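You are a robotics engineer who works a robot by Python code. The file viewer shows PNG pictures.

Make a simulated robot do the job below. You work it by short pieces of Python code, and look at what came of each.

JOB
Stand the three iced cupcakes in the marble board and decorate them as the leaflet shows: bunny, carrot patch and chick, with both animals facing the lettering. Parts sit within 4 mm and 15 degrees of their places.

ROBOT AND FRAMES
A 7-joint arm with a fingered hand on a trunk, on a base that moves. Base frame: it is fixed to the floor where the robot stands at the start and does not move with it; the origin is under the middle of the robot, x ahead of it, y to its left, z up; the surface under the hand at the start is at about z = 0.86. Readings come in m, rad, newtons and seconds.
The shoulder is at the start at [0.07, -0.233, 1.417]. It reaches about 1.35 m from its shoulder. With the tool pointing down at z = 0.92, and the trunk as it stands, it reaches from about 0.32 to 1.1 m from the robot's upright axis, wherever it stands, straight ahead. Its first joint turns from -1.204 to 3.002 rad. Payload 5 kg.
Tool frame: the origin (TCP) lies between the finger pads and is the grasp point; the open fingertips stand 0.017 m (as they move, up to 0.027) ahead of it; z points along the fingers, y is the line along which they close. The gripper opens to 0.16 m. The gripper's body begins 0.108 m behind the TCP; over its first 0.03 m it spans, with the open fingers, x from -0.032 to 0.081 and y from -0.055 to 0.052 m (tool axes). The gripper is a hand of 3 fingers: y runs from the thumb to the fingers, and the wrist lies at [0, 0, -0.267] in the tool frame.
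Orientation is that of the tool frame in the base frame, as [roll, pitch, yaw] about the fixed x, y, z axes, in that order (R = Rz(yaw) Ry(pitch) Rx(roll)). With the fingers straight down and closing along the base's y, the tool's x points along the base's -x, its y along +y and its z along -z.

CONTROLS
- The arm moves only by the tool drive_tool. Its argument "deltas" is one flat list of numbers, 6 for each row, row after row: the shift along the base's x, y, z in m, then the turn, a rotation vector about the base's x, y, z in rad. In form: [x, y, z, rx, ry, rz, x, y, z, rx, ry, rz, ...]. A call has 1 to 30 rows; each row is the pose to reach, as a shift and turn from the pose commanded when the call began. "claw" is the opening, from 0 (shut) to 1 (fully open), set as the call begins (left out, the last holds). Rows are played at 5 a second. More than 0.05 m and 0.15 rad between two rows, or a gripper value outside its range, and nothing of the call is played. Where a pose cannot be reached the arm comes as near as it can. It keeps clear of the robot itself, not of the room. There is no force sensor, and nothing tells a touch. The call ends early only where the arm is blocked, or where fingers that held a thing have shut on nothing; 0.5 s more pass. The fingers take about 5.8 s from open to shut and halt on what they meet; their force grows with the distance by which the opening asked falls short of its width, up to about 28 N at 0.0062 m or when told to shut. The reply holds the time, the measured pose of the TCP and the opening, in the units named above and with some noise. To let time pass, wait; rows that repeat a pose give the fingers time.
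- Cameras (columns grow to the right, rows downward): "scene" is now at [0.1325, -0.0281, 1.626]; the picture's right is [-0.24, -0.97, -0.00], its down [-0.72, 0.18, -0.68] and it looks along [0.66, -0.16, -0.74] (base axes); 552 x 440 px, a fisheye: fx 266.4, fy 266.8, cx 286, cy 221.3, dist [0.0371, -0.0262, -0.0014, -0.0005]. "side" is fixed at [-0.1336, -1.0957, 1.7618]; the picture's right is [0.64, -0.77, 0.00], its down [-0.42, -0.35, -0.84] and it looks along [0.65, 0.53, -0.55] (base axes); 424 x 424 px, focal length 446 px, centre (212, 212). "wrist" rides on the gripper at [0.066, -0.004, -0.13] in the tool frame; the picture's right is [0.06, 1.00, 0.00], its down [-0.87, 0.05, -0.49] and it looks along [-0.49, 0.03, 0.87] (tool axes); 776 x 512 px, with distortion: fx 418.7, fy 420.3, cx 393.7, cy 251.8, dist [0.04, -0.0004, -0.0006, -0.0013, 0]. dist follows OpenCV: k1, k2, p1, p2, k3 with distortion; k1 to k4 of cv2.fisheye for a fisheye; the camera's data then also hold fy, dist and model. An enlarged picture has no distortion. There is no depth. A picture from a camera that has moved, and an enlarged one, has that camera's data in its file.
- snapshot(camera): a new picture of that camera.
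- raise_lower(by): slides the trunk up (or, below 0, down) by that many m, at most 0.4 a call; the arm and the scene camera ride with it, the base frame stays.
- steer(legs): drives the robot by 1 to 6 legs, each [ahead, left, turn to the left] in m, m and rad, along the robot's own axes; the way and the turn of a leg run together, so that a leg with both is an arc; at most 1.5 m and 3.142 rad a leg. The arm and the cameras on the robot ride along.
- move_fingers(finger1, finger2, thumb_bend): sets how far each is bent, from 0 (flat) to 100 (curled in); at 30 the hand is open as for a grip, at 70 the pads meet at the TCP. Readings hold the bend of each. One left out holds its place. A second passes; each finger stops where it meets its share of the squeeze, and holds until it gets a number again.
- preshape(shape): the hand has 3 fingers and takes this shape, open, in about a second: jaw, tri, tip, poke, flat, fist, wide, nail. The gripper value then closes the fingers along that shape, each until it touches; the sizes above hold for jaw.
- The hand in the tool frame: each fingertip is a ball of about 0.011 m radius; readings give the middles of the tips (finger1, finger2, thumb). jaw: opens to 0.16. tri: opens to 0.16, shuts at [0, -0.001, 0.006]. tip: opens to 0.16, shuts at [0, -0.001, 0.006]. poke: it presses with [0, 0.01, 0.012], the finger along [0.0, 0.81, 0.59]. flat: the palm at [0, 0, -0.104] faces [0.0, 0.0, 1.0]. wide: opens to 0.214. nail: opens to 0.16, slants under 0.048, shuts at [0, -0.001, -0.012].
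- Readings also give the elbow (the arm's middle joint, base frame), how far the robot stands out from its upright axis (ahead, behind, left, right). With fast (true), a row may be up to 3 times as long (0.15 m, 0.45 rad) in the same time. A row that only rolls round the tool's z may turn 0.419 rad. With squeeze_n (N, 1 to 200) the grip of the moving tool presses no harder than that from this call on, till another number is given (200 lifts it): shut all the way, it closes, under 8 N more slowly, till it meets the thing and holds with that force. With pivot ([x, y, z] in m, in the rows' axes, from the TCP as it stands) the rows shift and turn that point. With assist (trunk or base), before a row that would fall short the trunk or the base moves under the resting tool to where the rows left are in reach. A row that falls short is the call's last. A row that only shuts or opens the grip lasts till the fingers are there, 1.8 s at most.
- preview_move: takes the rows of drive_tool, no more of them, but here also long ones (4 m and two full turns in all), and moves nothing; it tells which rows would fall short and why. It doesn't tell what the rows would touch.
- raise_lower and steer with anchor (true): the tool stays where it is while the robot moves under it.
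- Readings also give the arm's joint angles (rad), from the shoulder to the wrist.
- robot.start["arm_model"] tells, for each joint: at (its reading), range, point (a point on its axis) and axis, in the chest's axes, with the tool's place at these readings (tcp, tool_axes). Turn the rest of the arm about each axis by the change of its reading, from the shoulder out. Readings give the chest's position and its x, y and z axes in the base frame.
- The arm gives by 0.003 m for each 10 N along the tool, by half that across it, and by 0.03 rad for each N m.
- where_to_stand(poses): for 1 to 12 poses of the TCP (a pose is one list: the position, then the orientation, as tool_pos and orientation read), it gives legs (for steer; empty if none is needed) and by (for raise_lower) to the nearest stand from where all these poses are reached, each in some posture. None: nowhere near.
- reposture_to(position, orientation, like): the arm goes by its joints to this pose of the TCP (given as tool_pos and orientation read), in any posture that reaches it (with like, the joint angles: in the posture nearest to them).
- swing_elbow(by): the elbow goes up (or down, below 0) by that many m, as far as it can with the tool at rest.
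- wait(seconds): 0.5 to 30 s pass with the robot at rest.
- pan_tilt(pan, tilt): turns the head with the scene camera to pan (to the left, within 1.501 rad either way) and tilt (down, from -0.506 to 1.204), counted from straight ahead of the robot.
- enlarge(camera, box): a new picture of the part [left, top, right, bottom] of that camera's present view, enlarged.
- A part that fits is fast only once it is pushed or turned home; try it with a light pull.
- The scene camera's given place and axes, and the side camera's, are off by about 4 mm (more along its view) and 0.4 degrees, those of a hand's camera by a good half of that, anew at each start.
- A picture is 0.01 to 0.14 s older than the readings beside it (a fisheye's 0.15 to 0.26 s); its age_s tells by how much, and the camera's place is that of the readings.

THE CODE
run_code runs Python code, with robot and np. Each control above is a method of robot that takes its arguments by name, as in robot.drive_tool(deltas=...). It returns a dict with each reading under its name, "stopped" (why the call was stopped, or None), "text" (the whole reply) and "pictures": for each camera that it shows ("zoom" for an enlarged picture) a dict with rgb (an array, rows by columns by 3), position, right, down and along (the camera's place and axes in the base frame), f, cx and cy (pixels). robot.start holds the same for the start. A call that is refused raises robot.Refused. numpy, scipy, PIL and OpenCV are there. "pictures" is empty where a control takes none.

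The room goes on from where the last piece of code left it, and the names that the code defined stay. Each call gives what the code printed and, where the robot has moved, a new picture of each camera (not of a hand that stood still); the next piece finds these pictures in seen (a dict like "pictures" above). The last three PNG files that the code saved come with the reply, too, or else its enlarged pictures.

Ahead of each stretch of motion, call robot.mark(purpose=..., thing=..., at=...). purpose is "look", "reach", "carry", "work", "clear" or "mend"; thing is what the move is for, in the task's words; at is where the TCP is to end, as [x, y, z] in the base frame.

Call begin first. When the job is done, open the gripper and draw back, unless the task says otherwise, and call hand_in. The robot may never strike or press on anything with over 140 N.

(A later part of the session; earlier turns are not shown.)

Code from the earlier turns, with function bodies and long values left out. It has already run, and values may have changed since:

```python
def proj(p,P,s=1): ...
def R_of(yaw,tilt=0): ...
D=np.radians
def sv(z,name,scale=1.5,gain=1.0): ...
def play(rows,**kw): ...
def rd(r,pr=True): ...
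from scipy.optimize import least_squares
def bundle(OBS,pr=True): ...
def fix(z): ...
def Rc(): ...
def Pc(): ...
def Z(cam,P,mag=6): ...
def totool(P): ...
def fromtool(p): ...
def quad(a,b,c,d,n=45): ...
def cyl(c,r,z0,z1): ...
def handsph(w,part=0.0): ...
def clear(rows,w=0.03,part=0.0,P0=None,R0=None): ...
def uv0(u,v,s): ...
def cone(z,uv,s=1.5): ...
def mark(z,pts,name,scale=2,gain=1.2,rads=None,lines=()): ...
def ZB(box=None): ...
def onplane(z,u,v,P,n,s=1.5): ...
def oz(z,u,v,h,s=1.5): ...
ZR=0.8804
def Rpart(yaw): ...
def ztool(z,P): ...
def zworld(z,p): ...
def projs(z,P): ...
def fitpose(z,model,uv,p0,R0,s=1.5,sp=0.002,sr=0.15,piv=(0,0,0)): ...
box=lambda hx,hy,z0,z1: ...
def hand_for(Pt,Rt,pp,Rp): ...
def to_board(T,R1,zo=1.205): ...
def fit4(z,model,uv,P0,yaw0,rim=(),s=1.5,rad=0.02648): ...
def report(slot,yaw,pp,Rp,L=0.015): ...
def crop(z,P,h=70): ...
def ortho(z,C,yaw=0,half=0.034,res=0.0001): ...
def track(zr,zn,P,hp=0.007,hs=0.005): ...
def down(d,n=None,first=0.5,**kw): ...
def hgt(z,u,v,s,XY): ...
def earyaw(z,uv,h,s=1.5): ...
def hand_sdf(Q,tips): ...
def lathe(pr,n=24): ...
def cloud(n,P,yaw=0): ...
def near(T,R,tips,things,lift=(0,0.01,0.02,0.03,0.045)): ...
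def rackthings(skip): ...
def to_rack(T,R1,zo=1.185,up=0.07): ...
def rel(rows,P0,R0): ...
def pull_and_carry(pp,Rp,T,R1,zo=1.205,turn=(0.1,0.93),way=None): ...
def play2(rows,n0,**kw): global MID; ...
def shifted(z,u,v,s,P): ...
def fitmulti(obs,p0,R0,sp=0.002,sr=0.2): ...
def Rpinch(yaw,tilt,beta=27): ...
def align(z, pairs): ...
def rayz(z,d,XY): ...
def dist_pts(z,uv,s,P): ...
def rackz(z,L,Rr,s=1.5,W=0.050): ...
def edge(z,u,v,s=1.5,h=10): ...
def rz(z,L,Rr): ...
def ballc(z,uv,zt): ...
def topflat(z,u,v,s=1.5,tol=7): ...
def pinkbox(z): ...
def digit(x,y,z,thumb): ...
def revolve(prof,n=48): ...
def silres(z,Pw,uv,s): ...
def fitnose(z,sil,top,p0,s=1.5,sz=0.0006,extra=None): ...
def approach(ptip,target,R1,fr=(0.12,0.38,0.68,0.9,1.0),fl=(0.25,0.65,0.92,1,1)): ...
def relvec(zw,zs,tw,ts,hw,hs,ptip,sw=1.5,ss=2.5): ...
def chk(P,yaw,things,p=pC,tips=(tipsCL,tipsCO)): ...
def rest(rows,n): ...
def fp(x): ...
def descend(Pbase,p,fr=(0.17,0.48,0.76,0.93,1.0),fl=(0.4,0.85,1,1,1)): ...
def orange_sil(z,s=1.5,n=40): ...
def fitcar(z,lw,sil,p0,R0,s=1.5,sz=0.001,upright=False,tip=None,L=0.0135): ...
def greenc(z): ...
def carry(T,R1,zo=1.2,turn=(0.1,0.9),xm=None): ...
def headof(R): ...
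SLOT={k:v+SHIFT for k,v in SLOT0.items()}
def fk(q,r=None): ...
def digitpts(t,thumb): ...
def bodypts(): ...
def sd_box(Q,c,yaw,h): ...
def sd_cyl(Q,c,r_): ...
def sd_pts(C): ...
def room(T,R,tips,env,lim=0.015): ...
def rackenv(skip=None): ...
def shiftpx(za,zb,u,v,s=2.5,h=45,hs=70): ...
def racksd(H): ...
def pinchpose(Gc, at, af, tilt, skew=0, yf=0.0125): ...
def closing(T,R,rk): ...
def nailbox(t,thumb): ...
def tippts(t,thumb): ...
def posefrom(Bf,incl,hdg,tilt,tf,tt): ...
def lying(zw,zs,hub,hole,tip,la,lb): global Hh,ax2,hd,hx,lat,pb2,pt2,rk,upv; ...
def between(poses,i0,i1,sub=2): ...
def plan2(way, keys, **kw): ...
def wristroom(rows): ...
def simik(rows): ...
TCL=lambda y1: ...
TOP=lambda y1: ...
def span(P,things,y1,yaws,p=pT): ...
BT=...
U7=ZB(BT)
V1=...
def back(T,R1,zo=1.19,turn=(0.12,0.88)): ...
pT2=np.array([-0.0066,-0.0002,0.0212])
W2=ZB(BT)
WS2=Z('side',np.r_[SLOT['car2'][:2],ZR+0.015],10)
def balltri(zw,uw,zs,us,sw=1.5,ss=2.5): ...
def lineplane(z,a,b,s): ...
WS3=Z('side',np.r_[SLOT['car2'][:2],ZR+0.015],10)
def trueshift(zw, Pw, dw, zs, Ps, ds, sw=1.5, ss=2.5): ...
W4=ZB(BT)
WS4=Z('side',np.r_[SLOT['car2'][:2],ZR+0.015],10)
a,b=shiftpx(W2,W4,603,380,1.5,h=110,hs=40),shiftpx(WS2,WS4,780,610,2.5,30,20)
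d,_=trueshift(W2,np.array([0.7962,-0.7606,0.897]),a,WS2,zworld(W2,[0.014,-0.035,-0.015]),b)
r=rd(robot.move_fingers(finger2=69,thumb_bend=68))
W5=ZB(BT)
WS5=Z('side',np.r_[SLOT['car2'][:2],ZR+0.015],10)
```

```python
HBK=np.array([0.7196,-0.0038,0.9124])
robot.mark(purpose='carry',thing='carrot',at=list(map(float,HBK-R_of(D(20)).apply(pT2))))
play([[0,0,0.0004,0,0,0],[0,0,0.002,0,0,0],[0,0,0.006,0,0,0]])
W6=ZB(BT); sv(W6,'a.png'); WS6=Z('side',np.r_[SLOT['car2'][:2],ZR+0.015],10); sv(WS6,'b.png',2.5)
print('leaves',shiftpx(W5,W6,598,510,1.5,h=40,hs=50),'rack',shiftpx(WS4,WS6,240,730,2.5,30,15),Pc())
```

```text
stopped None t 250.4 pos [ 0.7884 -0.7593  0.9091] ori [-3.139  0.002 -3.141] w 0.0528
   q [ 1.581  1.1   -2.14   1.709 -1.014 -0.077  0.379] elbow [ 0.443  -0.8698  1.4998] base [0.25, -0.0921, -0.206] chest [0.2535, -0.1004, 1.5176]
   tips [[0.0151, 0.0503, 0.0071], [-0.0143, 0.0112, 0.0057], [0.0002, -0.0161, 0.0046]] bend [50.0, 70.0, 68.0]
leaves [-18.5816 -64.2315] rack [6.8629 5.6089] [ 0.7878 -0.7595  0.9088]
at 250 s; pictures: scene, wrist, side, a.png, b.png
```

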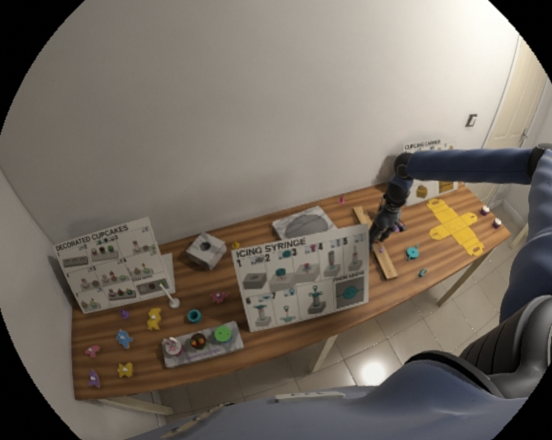

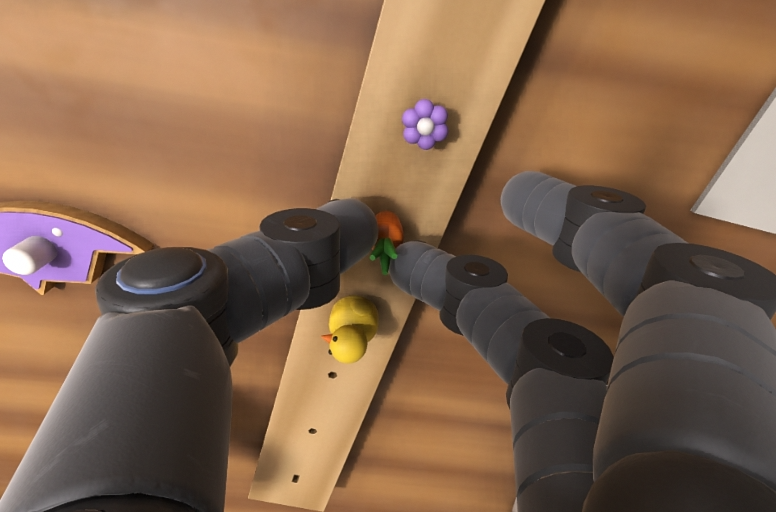

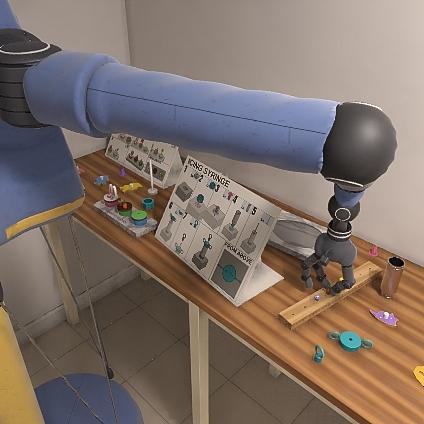

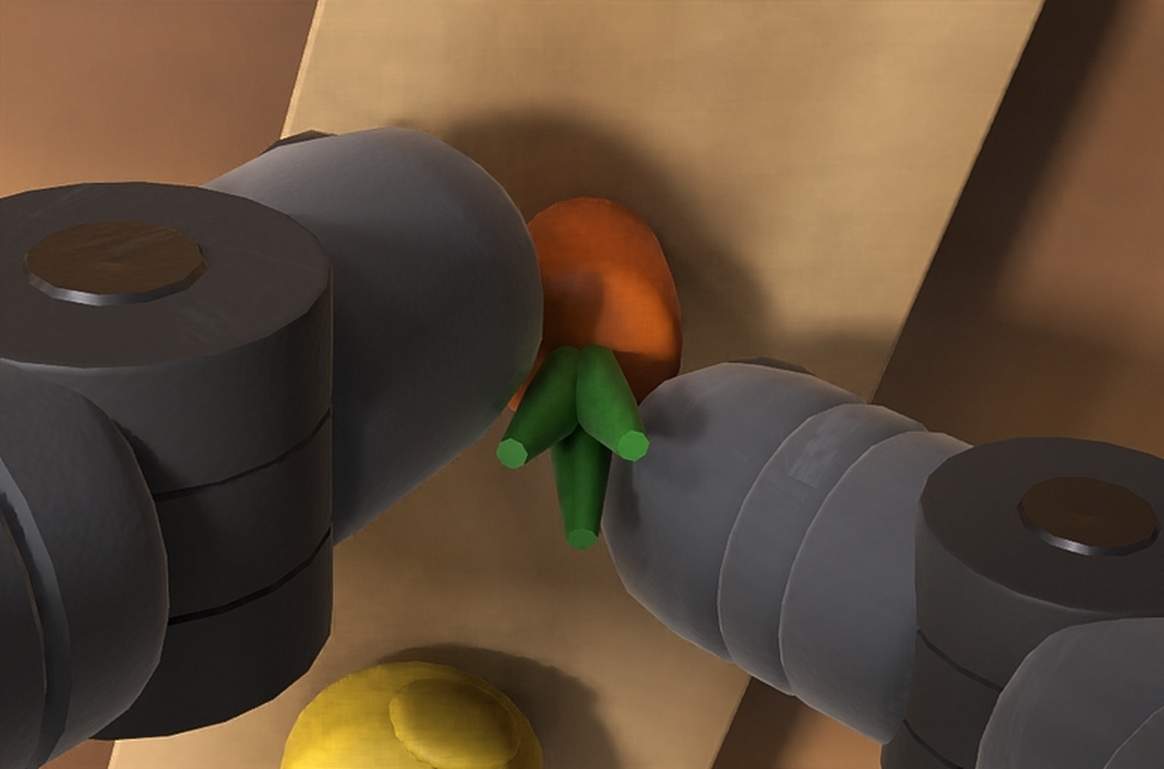

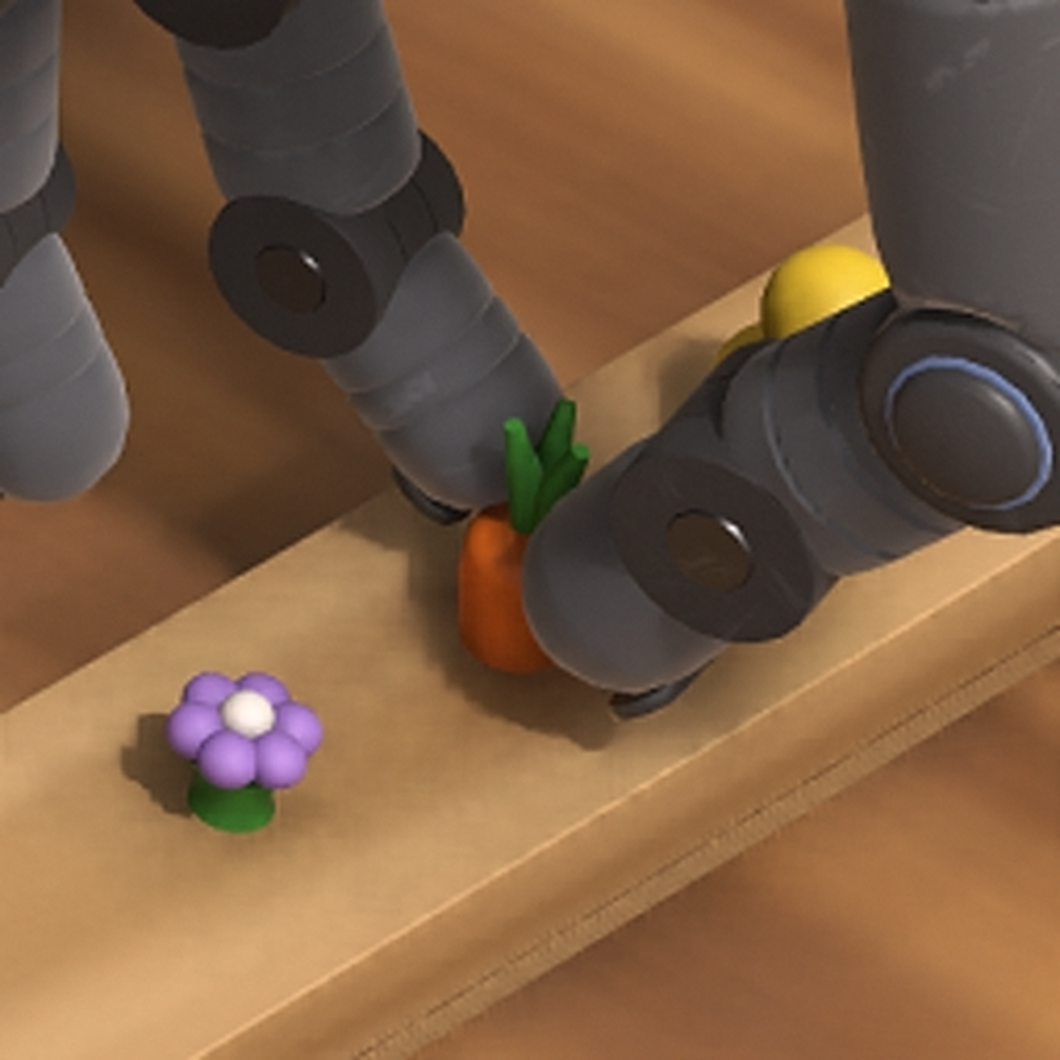

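```python
robot.mark(purpose='mend',thing='carrot',at=list(map(float,Pc()-[0,0,0.0062])))
r=rd(robot.move_fingers(finger2=67,thumb_bend=66)); print(r['fingertips'],r['bend'])
W7=ZB(BT); sv(W7,'a.png'); WS7=Z('side',np.r_[SLOT['car2'][:2],ZR+0.015],10); sv(WS7,'b.png',2.5)
print('rack',shiftpx(WS4,WS7,240,730,2.5,30,15),Pc())
```

```text
stopped None t 251.5 pos [ 0.7892 -0.7591  0.9076] ori [-3.139  0.002 -3.141] w 0.0571
   q [ 1.581  1.098 -2.138  1.709 -1.016 -0.077  0.379] elbow [ 0.4432 -0.8689  1.4988] base [0.25, -0.0921, -0.206] chest [0.2537, -0.1005, 1.5176]
[[0.0151, 0.0503, 0.0071], [-0.0146, 0.016, 0.0061], [0.0001, -0.02, 0.0053]] [50.0, 67.0, 66.0]
rack [6.8434 5.5582] [ 0.7893 -0.7601  0.9081]
at 252 s; pictures: scene, wrist, side, a.png, b.png
```

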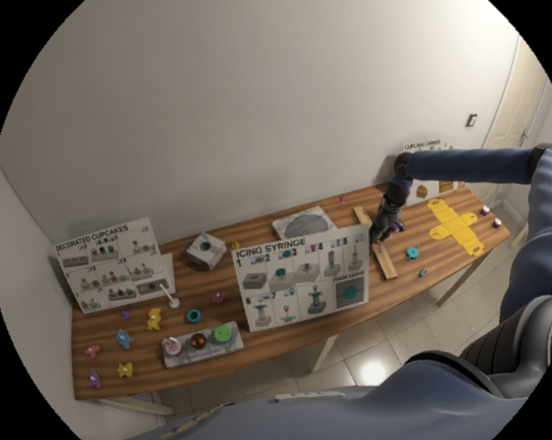

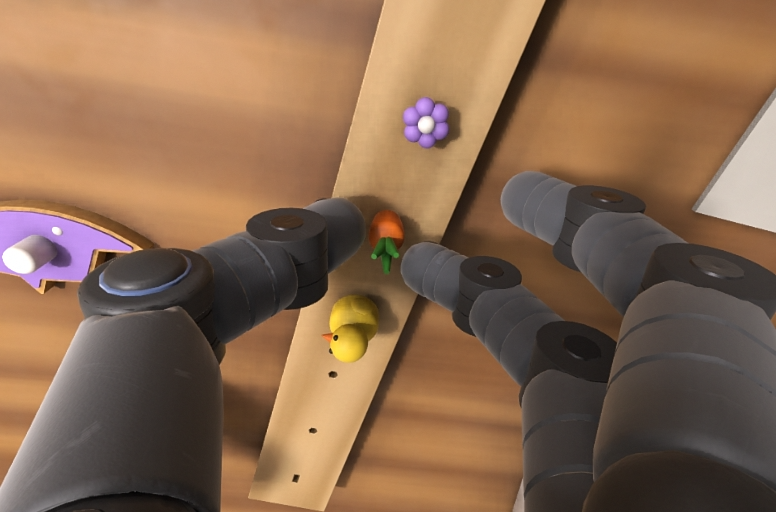

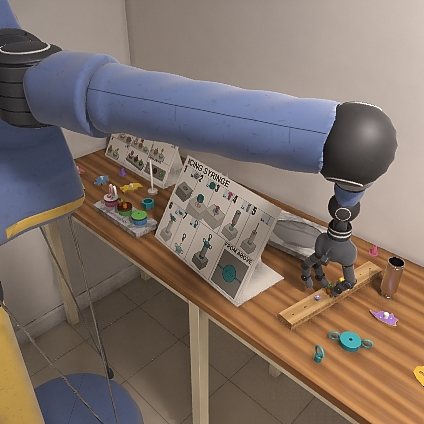

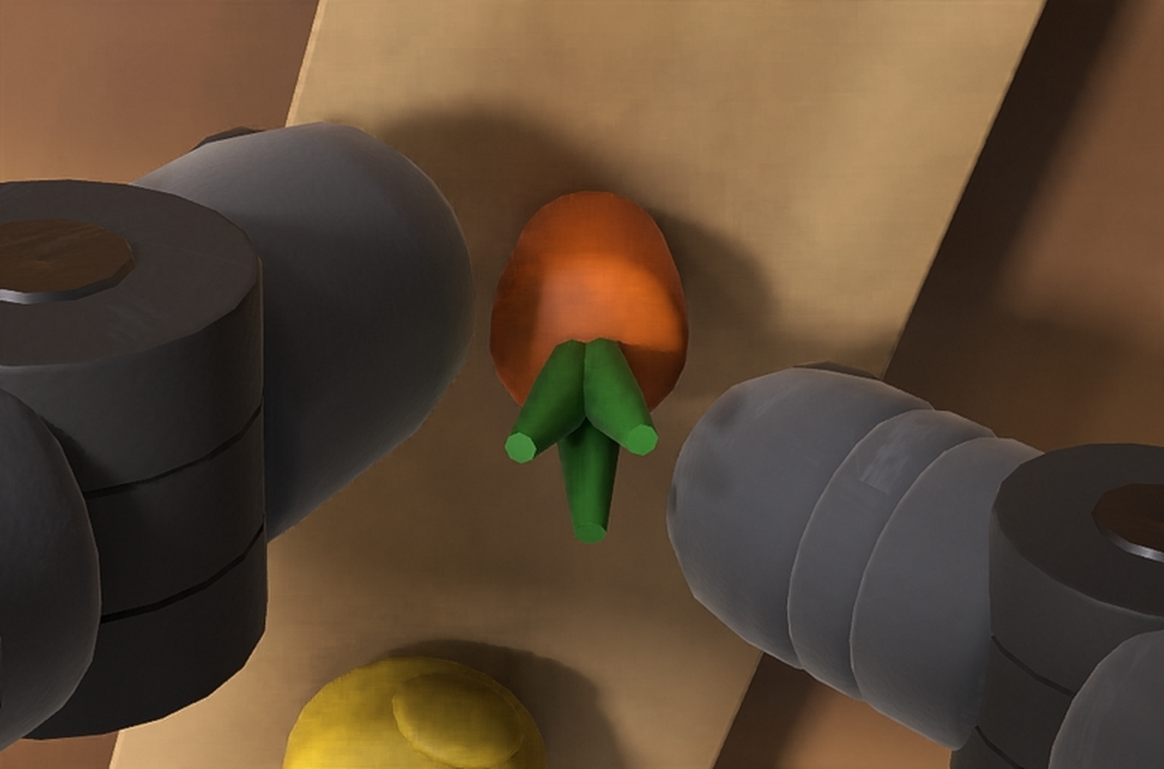

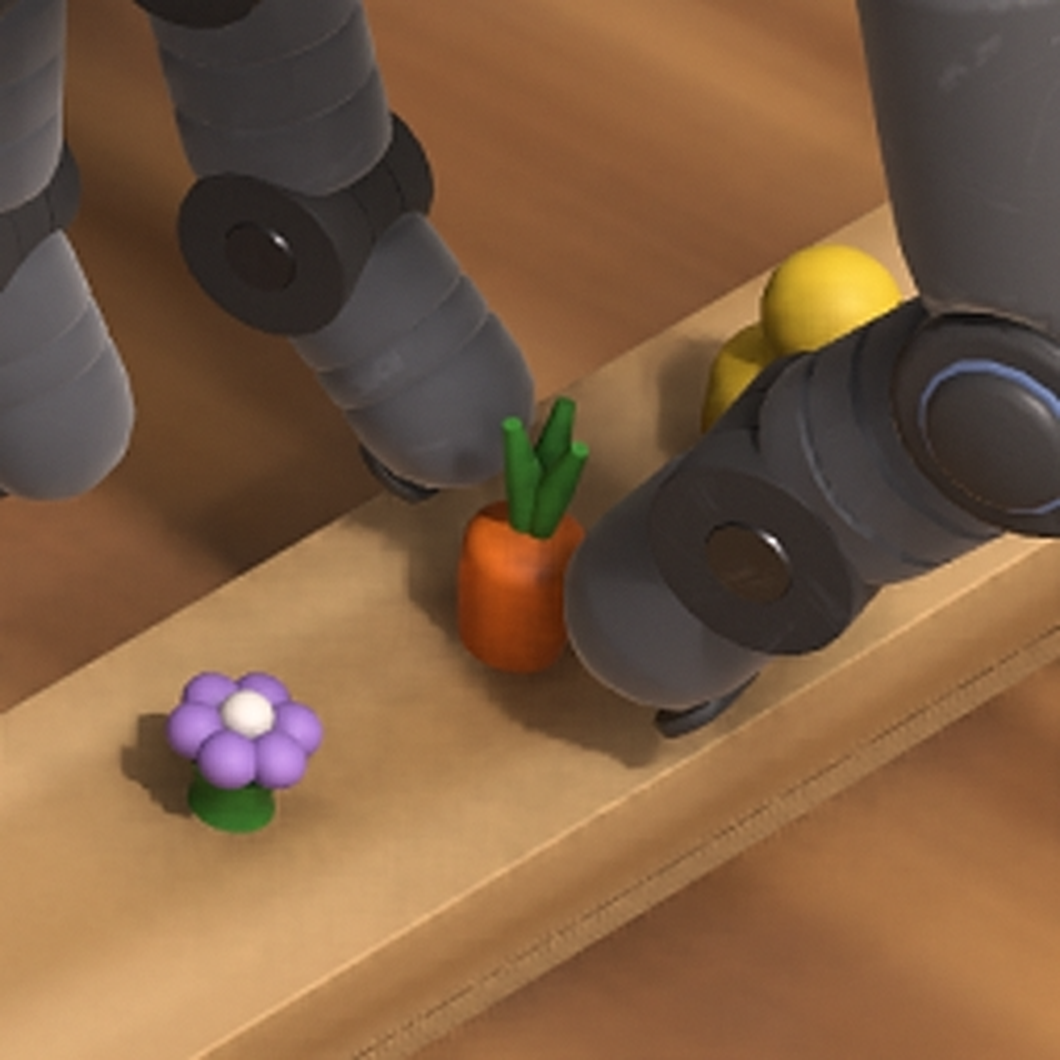

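```python
def carintool(W,WS):
    a=shiftpx(W2,W,603,330,1.5,h=75,hs=50); b=shiftpx(WS2,WS,115,490,2.5,22,23)-shiftpx(WS2,WS,490,600,2.5,22,10)
    d,e=trueshift(W2,np.array([0.7962,-0.7606,0.893]),a,WS2,zworld(W2,[0.015,0.05,0.007]),b); o=np.array([-4.9,-0.5,21.0])-Rc().inv().apply(d); print(a,b,e,'carrot in tool',o); return o/1000
q=carintool(W7,WS7)
sil=[(595,191),(628,198),(655,222),(683,288),(689,335),(680,378),(655,410),(516,401),(495,368),(490,328),(499,280),(527,222),(558,198)]
lw=[(591,532),(642,440),(520,447)]
p,R=fitcar(W7,lw,sil,q,Rc().inv()*Rpart(8),sz=0.002,upright=True)
```

```text
[ -9.2987 -23.3856] [  0.8299 -34.9474] [ 1.6755 -1.3436 -3.288   0.815 ] carrot in tool [-5.8981 -1.0387 26.567 ]
base [-6.6 -1.4 28. ] mid [-6.6 -1.5 13. ] up [ 0.004 -0.001 -1.   ] tilt 0.3 leaf heading 8.2 rms 0.88
at 252 s; pictures: none, as the robot has not moved
```

```python
play([[-0.0008,-0.0005,-0.002,0,0,0],[-0.0011,-0.0007,-0.0042,0,0,0],[-0.0011,-0.0007,-0.0048,0,0,0]])
W8=ZB(BT); sv(W8,'a.png'); WS8=Z('side',np.r_[SLOT['car2'][:2],ZR+0.015],10); sv(WS8,'b.png',2.5)
q=carintool(W8,WS8); print(Pc())
```

```text
stopped None t 252.4 pos [ 0.7864 -0.759   0.9031] ori [-3.139  0.    -3.141] w 0.0571
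   q [ 1.571  1.098 -2.138  1.705 -1.007 -0.08   0.375] elbow [ 0.4469 -0.8687  1.4984] base [0.25, -0.0921, -0.206] chest [0.2538, -0.1005, 1.5176]
   tips [[0.0151, 0.0503, 0.0071], [-0.0149, 0.0165, 0.0067], [0.0001, -0.02, 0.0053]] bend [50.0, 67.0, 66.0]
[-11.4302  40.761 ] [-12.9443  11.4572] [ 2.0161 -1.7767 -4.1731  1.2521] carrot in tool [-7.9479 -0.9717 20.9285]
[ 0.7884 -0.7583  0.9028]
at 252 s; pictures: scene, wrist, side, a.png, b.png
```

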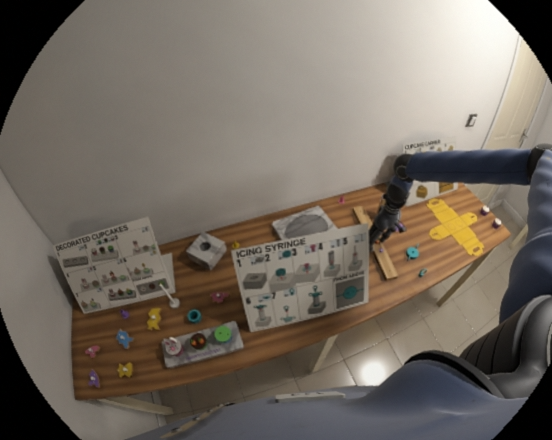

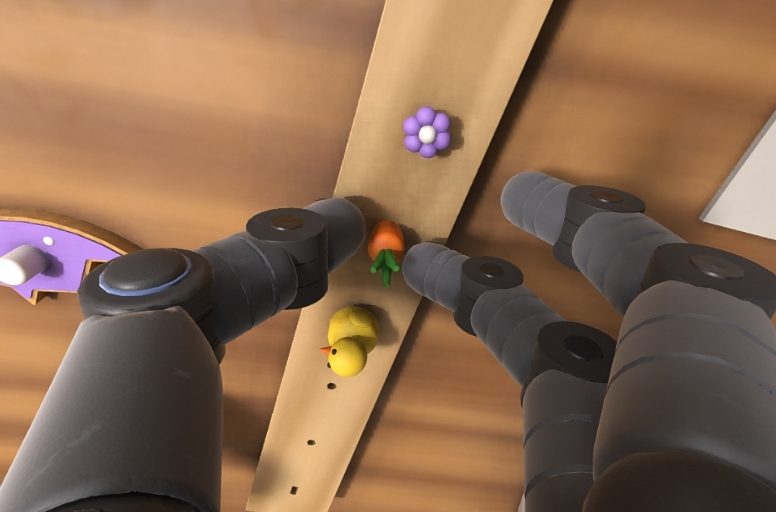

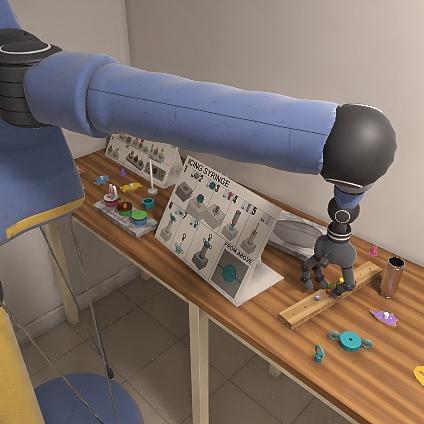

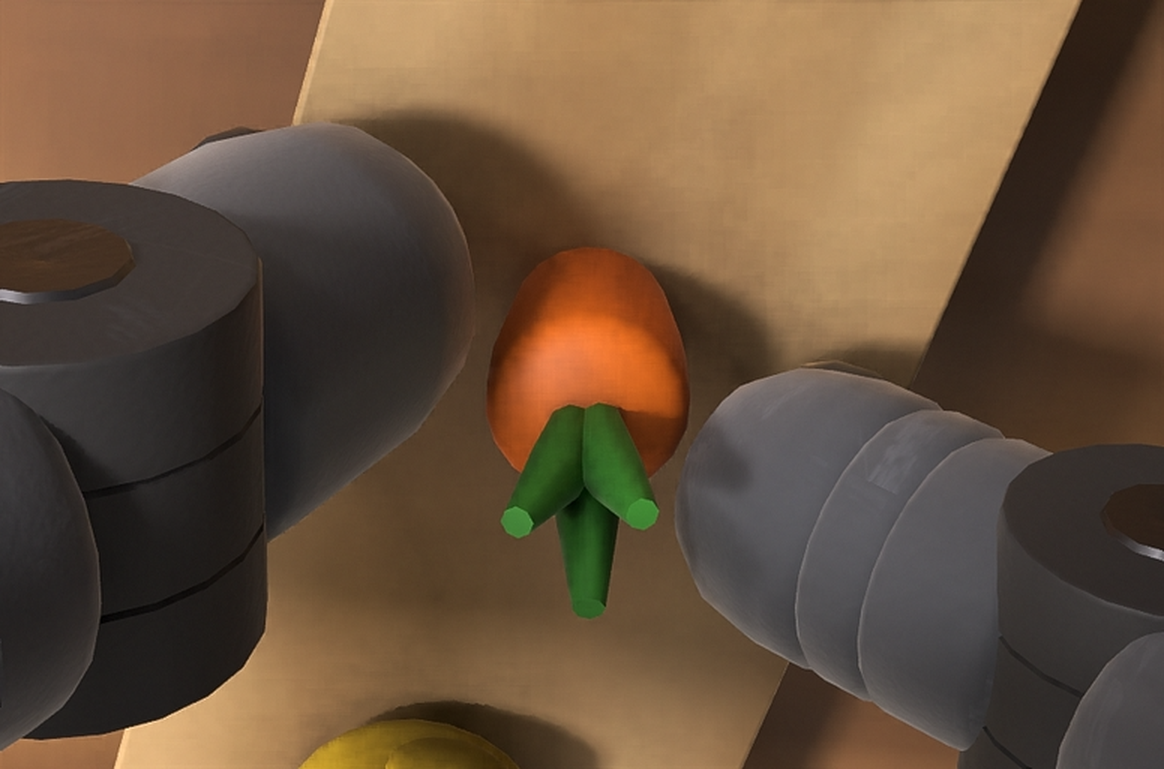

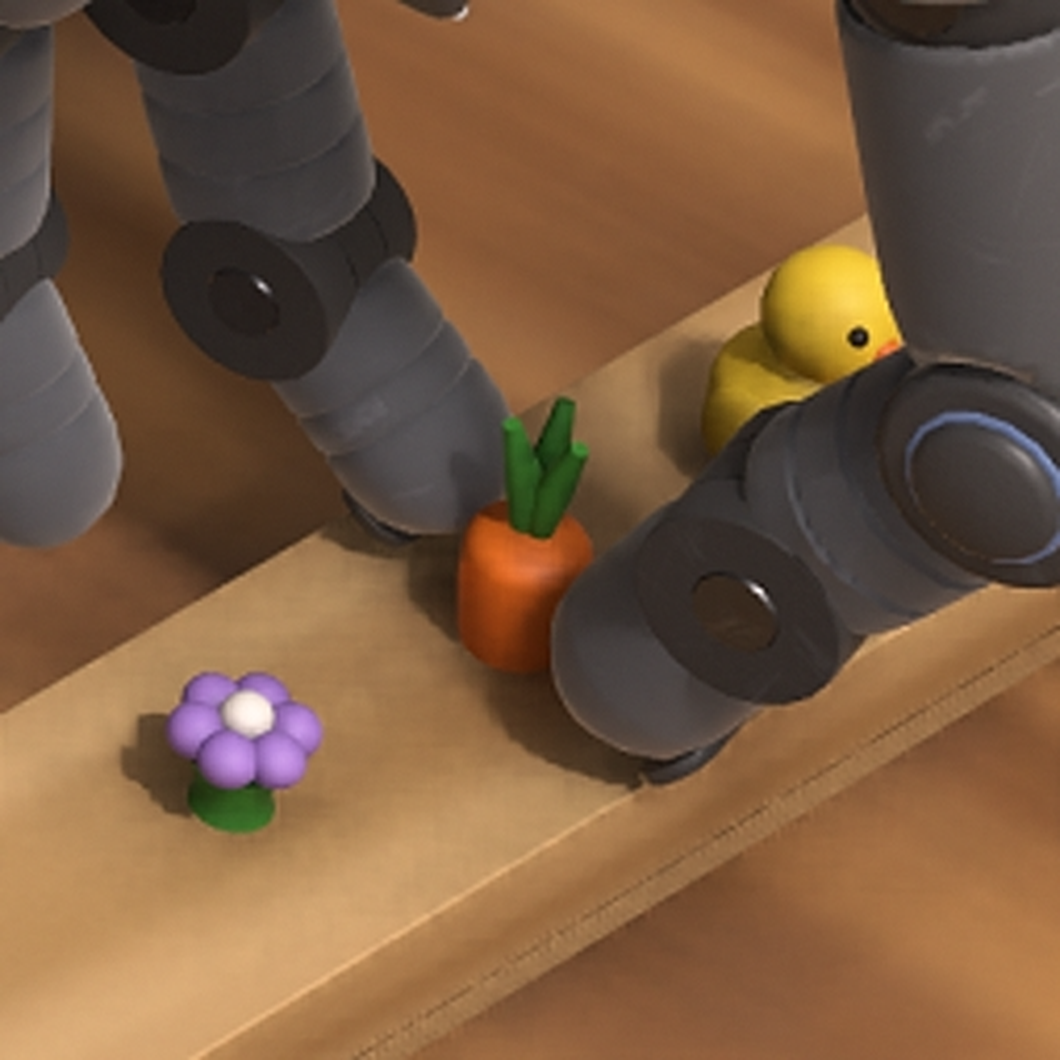

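```python
play([[0.0006,-0.0005,0.0009,0,0,0]])
W9=ZB(BT); WS9=Z('side',np.r_[SLOT['car2'][:2],ZR+0.015],10)
q=carintool(W9,WS9); print(Pc()); sv(W9,'a.png'); sv(WS9,'b.png',2.5)
```

```text
stopped None t 253.1 pos [ 0.7887 -0.7605  0.903 ] ori [-3.139  0.    -3.141] w 0.0571
   q [ 1.571  1.096 -2.138  1.702 -1.007 -0.079  0.374] elbow [ 0.4464 -0.8678  1.4995] base [0.25, -0.0921, -0.206] chest [0.2538, -0.1005, 1.5176]
   tips [[0.0151, 0.0503, 0.0071], [-0.0149, 0.0165, 0.0067], [0.0001, -0.02, 0.0053]] bend [50.0, 67.0, 66.0]
[ 5.9955 23.8222] [-5.1864  7.1101] [-0.1107  0.0929  0.225  -0.0614] carrot in tool [-7.203   0.0326 21.8575]
[ 0.7883 -0.7604  0.9035]
at 253 s; pictures: scene, wrist, side, a.png, b.png
```

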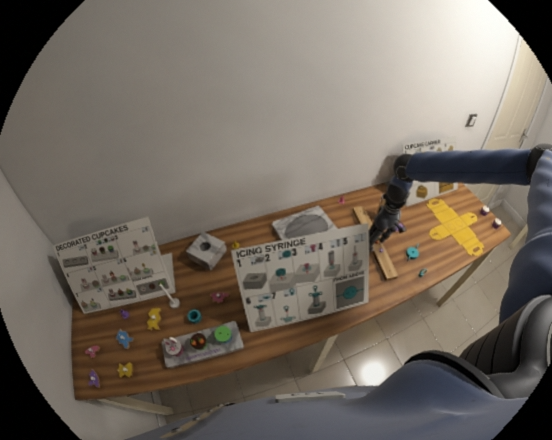

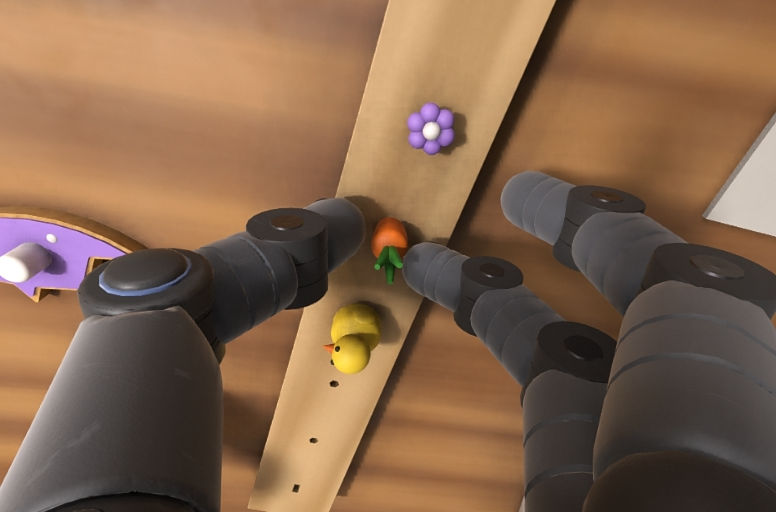

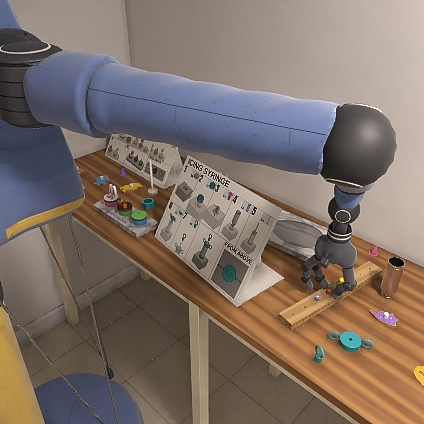

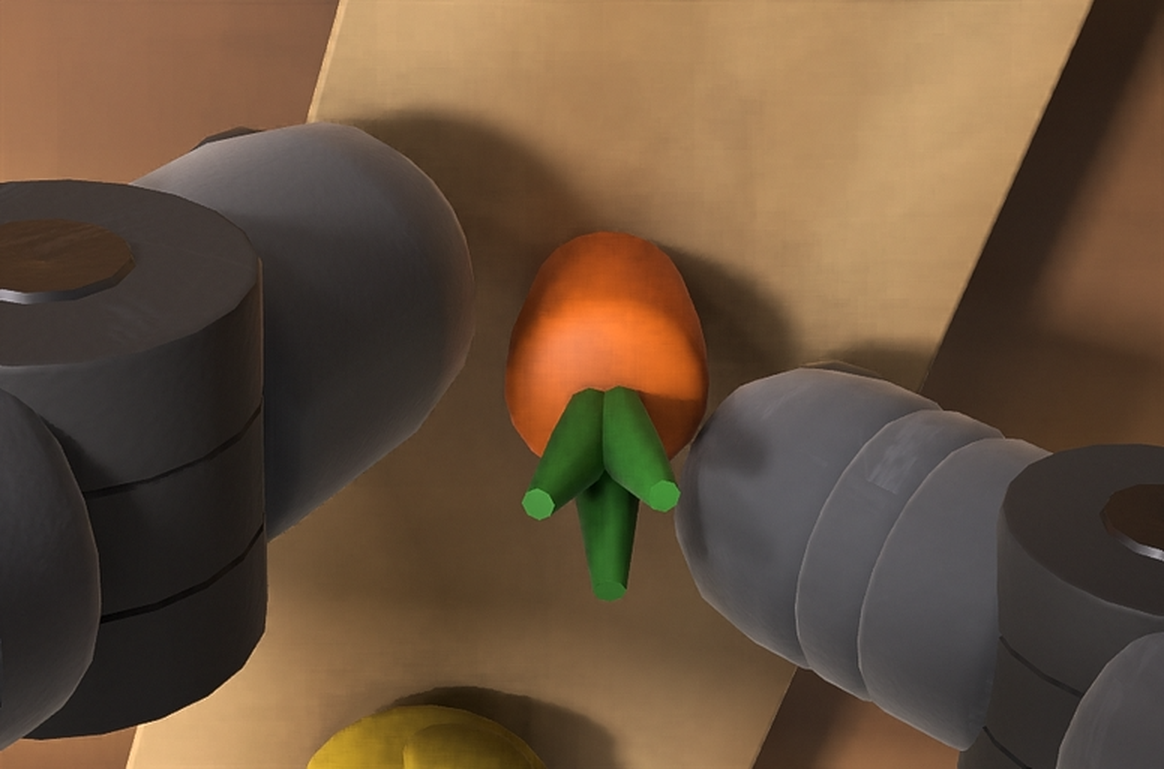

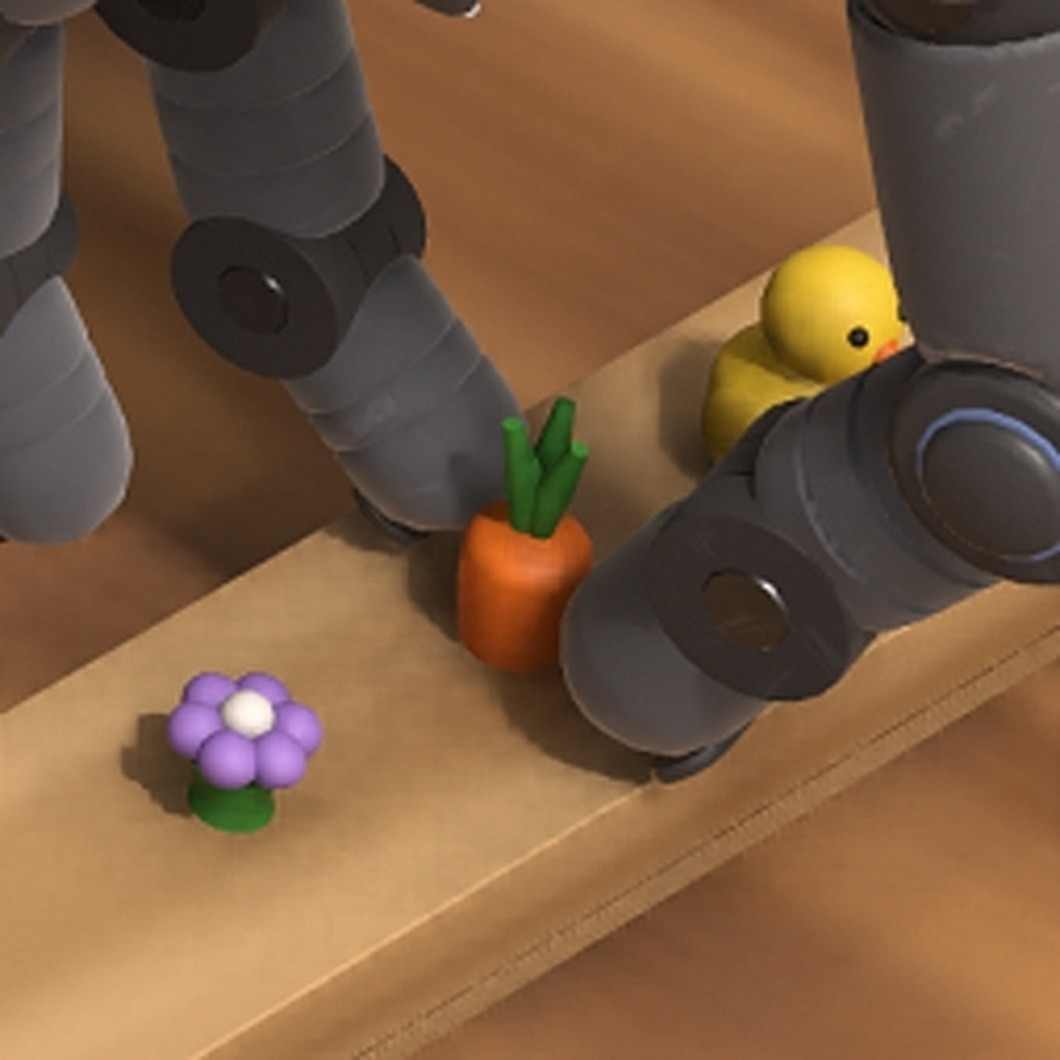

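```python
r=rd(robot.move_fingers(finger2=69,thumb_bend=68.2)); print(r['fingertips'],r['bend'])
W10=ZB(BT); sv(W10,'a.png'); WS10=Z('side',np.r_[SLOT['car2'][:2],ZR+0.015],10); sv(WS10,'b.png',2.5)
def pads(W): print('thumb',shiftpx(U7,W,500,215,1.5,h=25,hs=30),shiftpx(U7,W,170,265,1.5,h=40,hs=30),'f2',shiftpx(U7,W,870,500,1.5,h=60,hs=40))
pads(W10); pads(W5); pads(V1)
print('leaves',shiftpx(W9,W10,605,495,1.5,h=40,hs=50),'rack',shiftpx(WS9,WS10,245,735,2.5,30,15),'leaves side',shiftpx(WS9,WS10,560,440,2.5,14,12))
```

```text
stopped None t 253.9 pos [ 0.7888 -0.7602  0.9032] ori [-3.141  0.002 -3.141] w 0.0534
   q [ 1.571  1.096 -2.138  1.702 -1.007 -0.077  0.372] elbow [ 0.4464 -0.8678  1.4995] base [0.25, -0.0921, -0.206] chest [0.2537, -0.1004, 1.5176]
[[0.0151, 0.0503, 0.0071], [-0.0159, 0.0145, 0.0068], [-0.0006, -0.0159, 0.0053]] [50.0, 68.0, 68.0]
Traceback (most recent call last):
  File "code201", line 4, in <module>
    pads(W10); pads(W5); pads(V1)
    ~~~~^^^^^
  File "code201", line 3, in pads
    def pads(W): print('thumb',shiftpx(U7,W,500,215,1.5,h=25,hs=30),shiftpx(U7,W,170,265,1.5,h=40,hs=30),'f2',shiftpx(U7,W,870,500,1.5,h=60,hs=40))
                               ~~~~~~~^^^^^^^^^^^^^^^^^^^^^^^^^^^^^
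  File "code129", line 5, in shiftpx
    return np.array([u0+j+pk_(*m[i,j-1:j+2])-(u-h),v0+i+pk_(*m[i-1:i+2,j])-(v-h)])*s
                                                        ~~~^^^^^^^^^^^^^^^
TypeError: shiftpx.<locals>.<lambda>() missing 1 required positional argument: 'r'
at 254 s; pictures: scene, wrist, side, a.png, b.png
```

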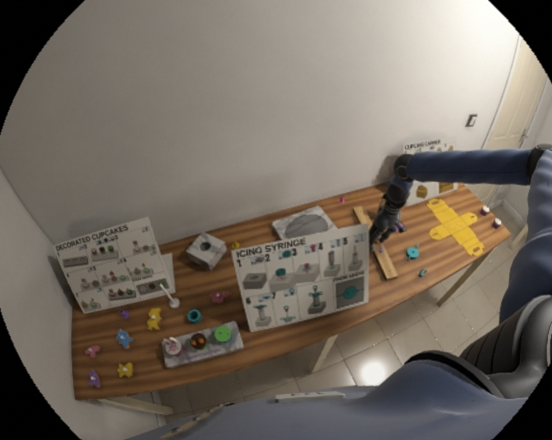

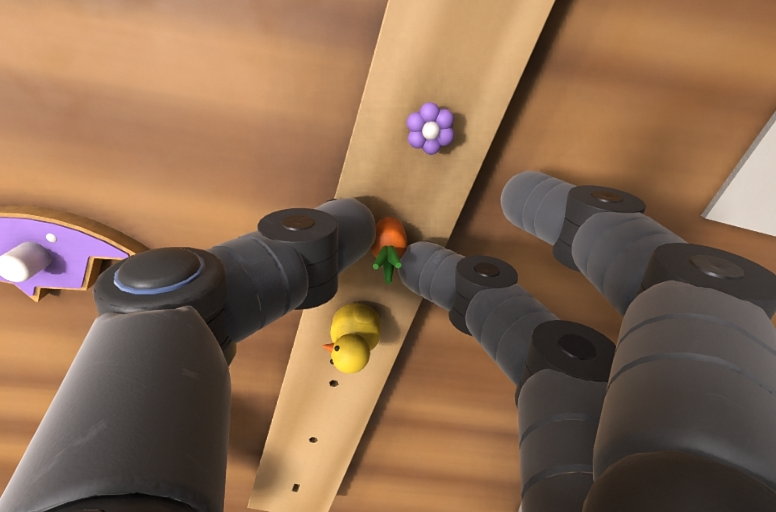

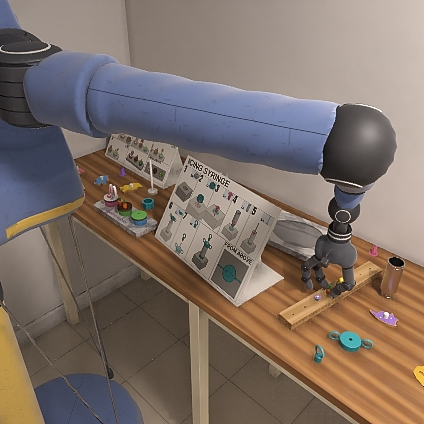

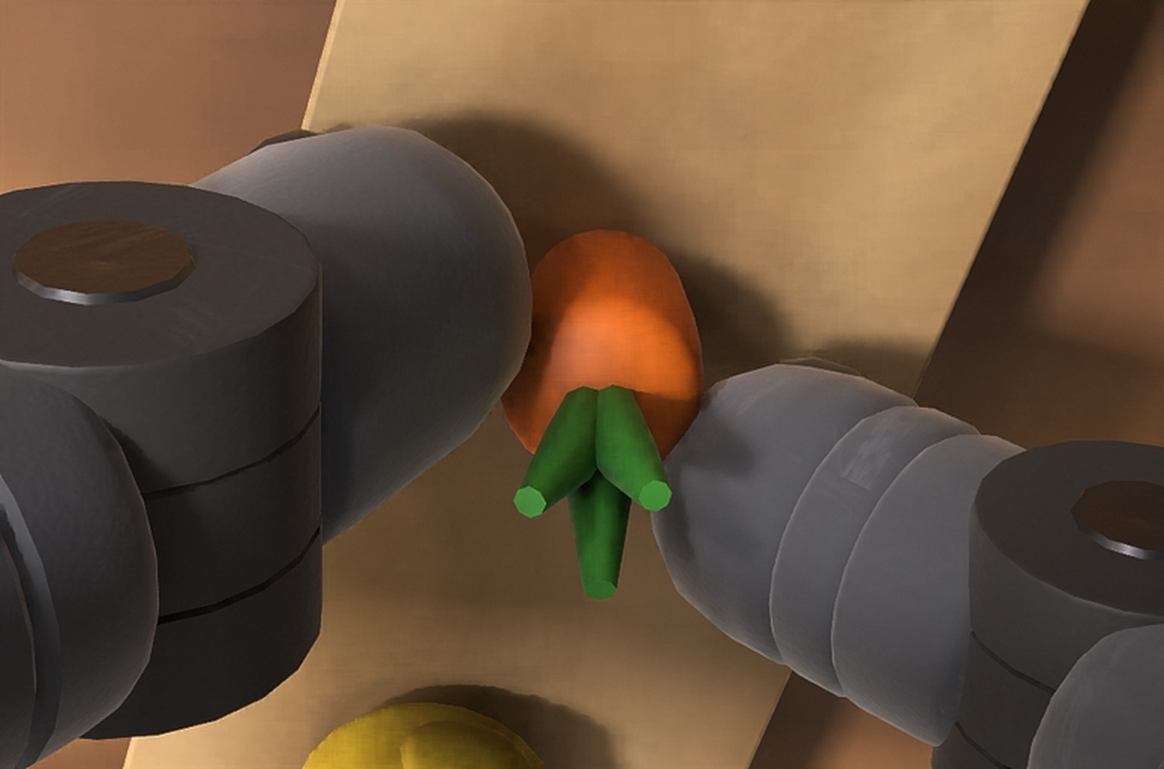

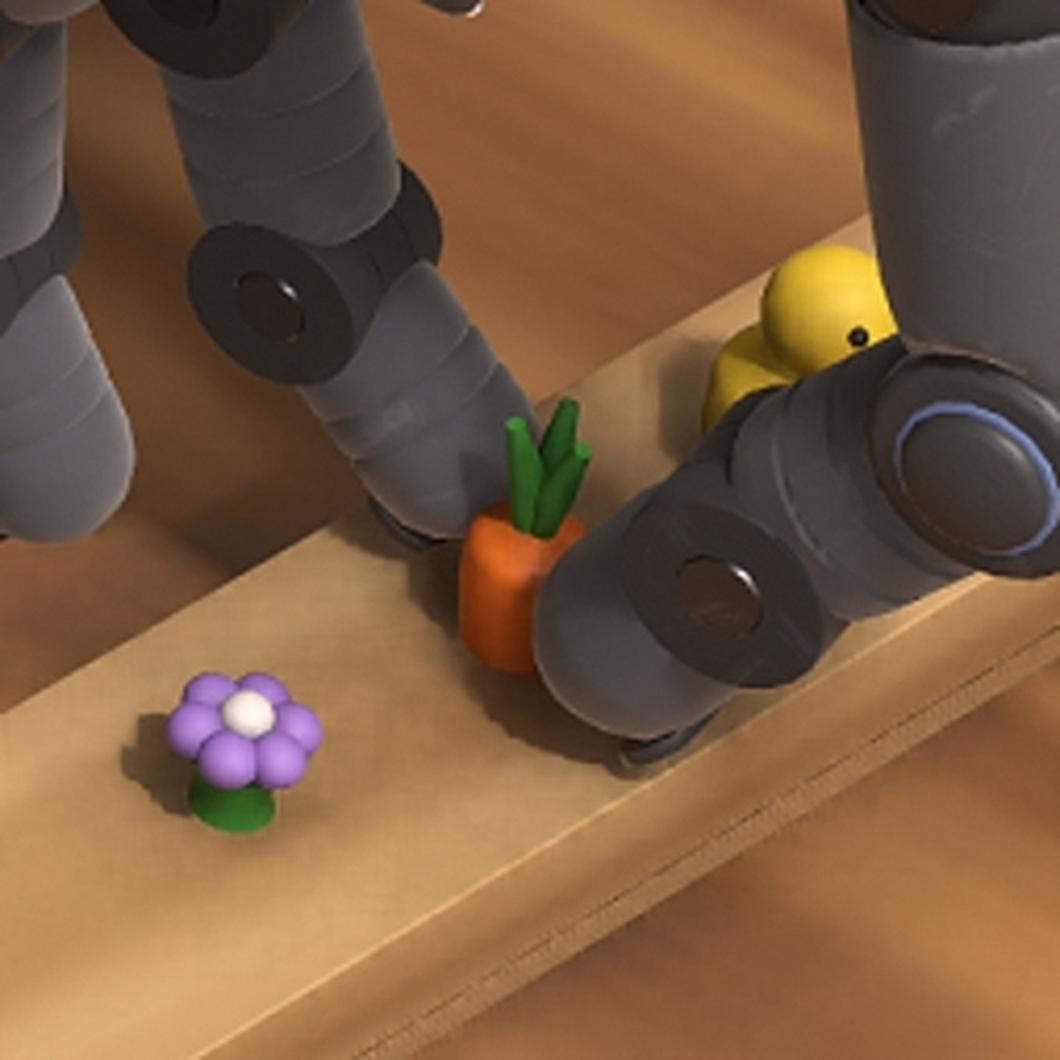

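```python
r=rd(robot.wait(seconds=1.0)); print(r['fingertips'],r['bend'])
W11=ZB(BT); sv(W11,'a.png'); WS11=Z('side',np.r_[SLOT['car2'][:2],ZR+0.015],10); sv(WS11,'b.png',2.5)
_sp=shiftpx
def shiftpx(*a,**k):
    try: return _sp(*a,**k)
    except Exception as e: return np.array([99.,99.])
print('leaves',shiftpx(W9,W11,605,495,1.5,h=40,hs=50),'rack',shiftpx(WS9,WS11,245,735,2.5,30,15),'leaves side',shiftpx(WS9,WS11,560,440,2.5,14,12))
```

```text
stopped None t 254.9 pos [ 0.7888 -0.7601  0.9033] ori [-3.141  0.002 -3.141] w 0.0533
   q [ 1.571  1.096 -2.138  1.702 -1.007 -0.077  0.372] elbow [ 0.4438 -0.8698  1.4971] base [0.25, -0.0921, -0.206] chest [0.2537, -0.1003, 1.5176]
[[0.0151, 0.0503, 0.0071], [-0.0149, 0.0135, 0.0071], [-0.0006, -0.0159, 0.0053]] [50.0, 68.0, 68.0]
leaves [-15.797   -5.1986] rack [1.9107 1.6207] leaves side [5.5355 3.8525]
at 255 s; pictures: scene, wrist, side, a.png, b.png
```

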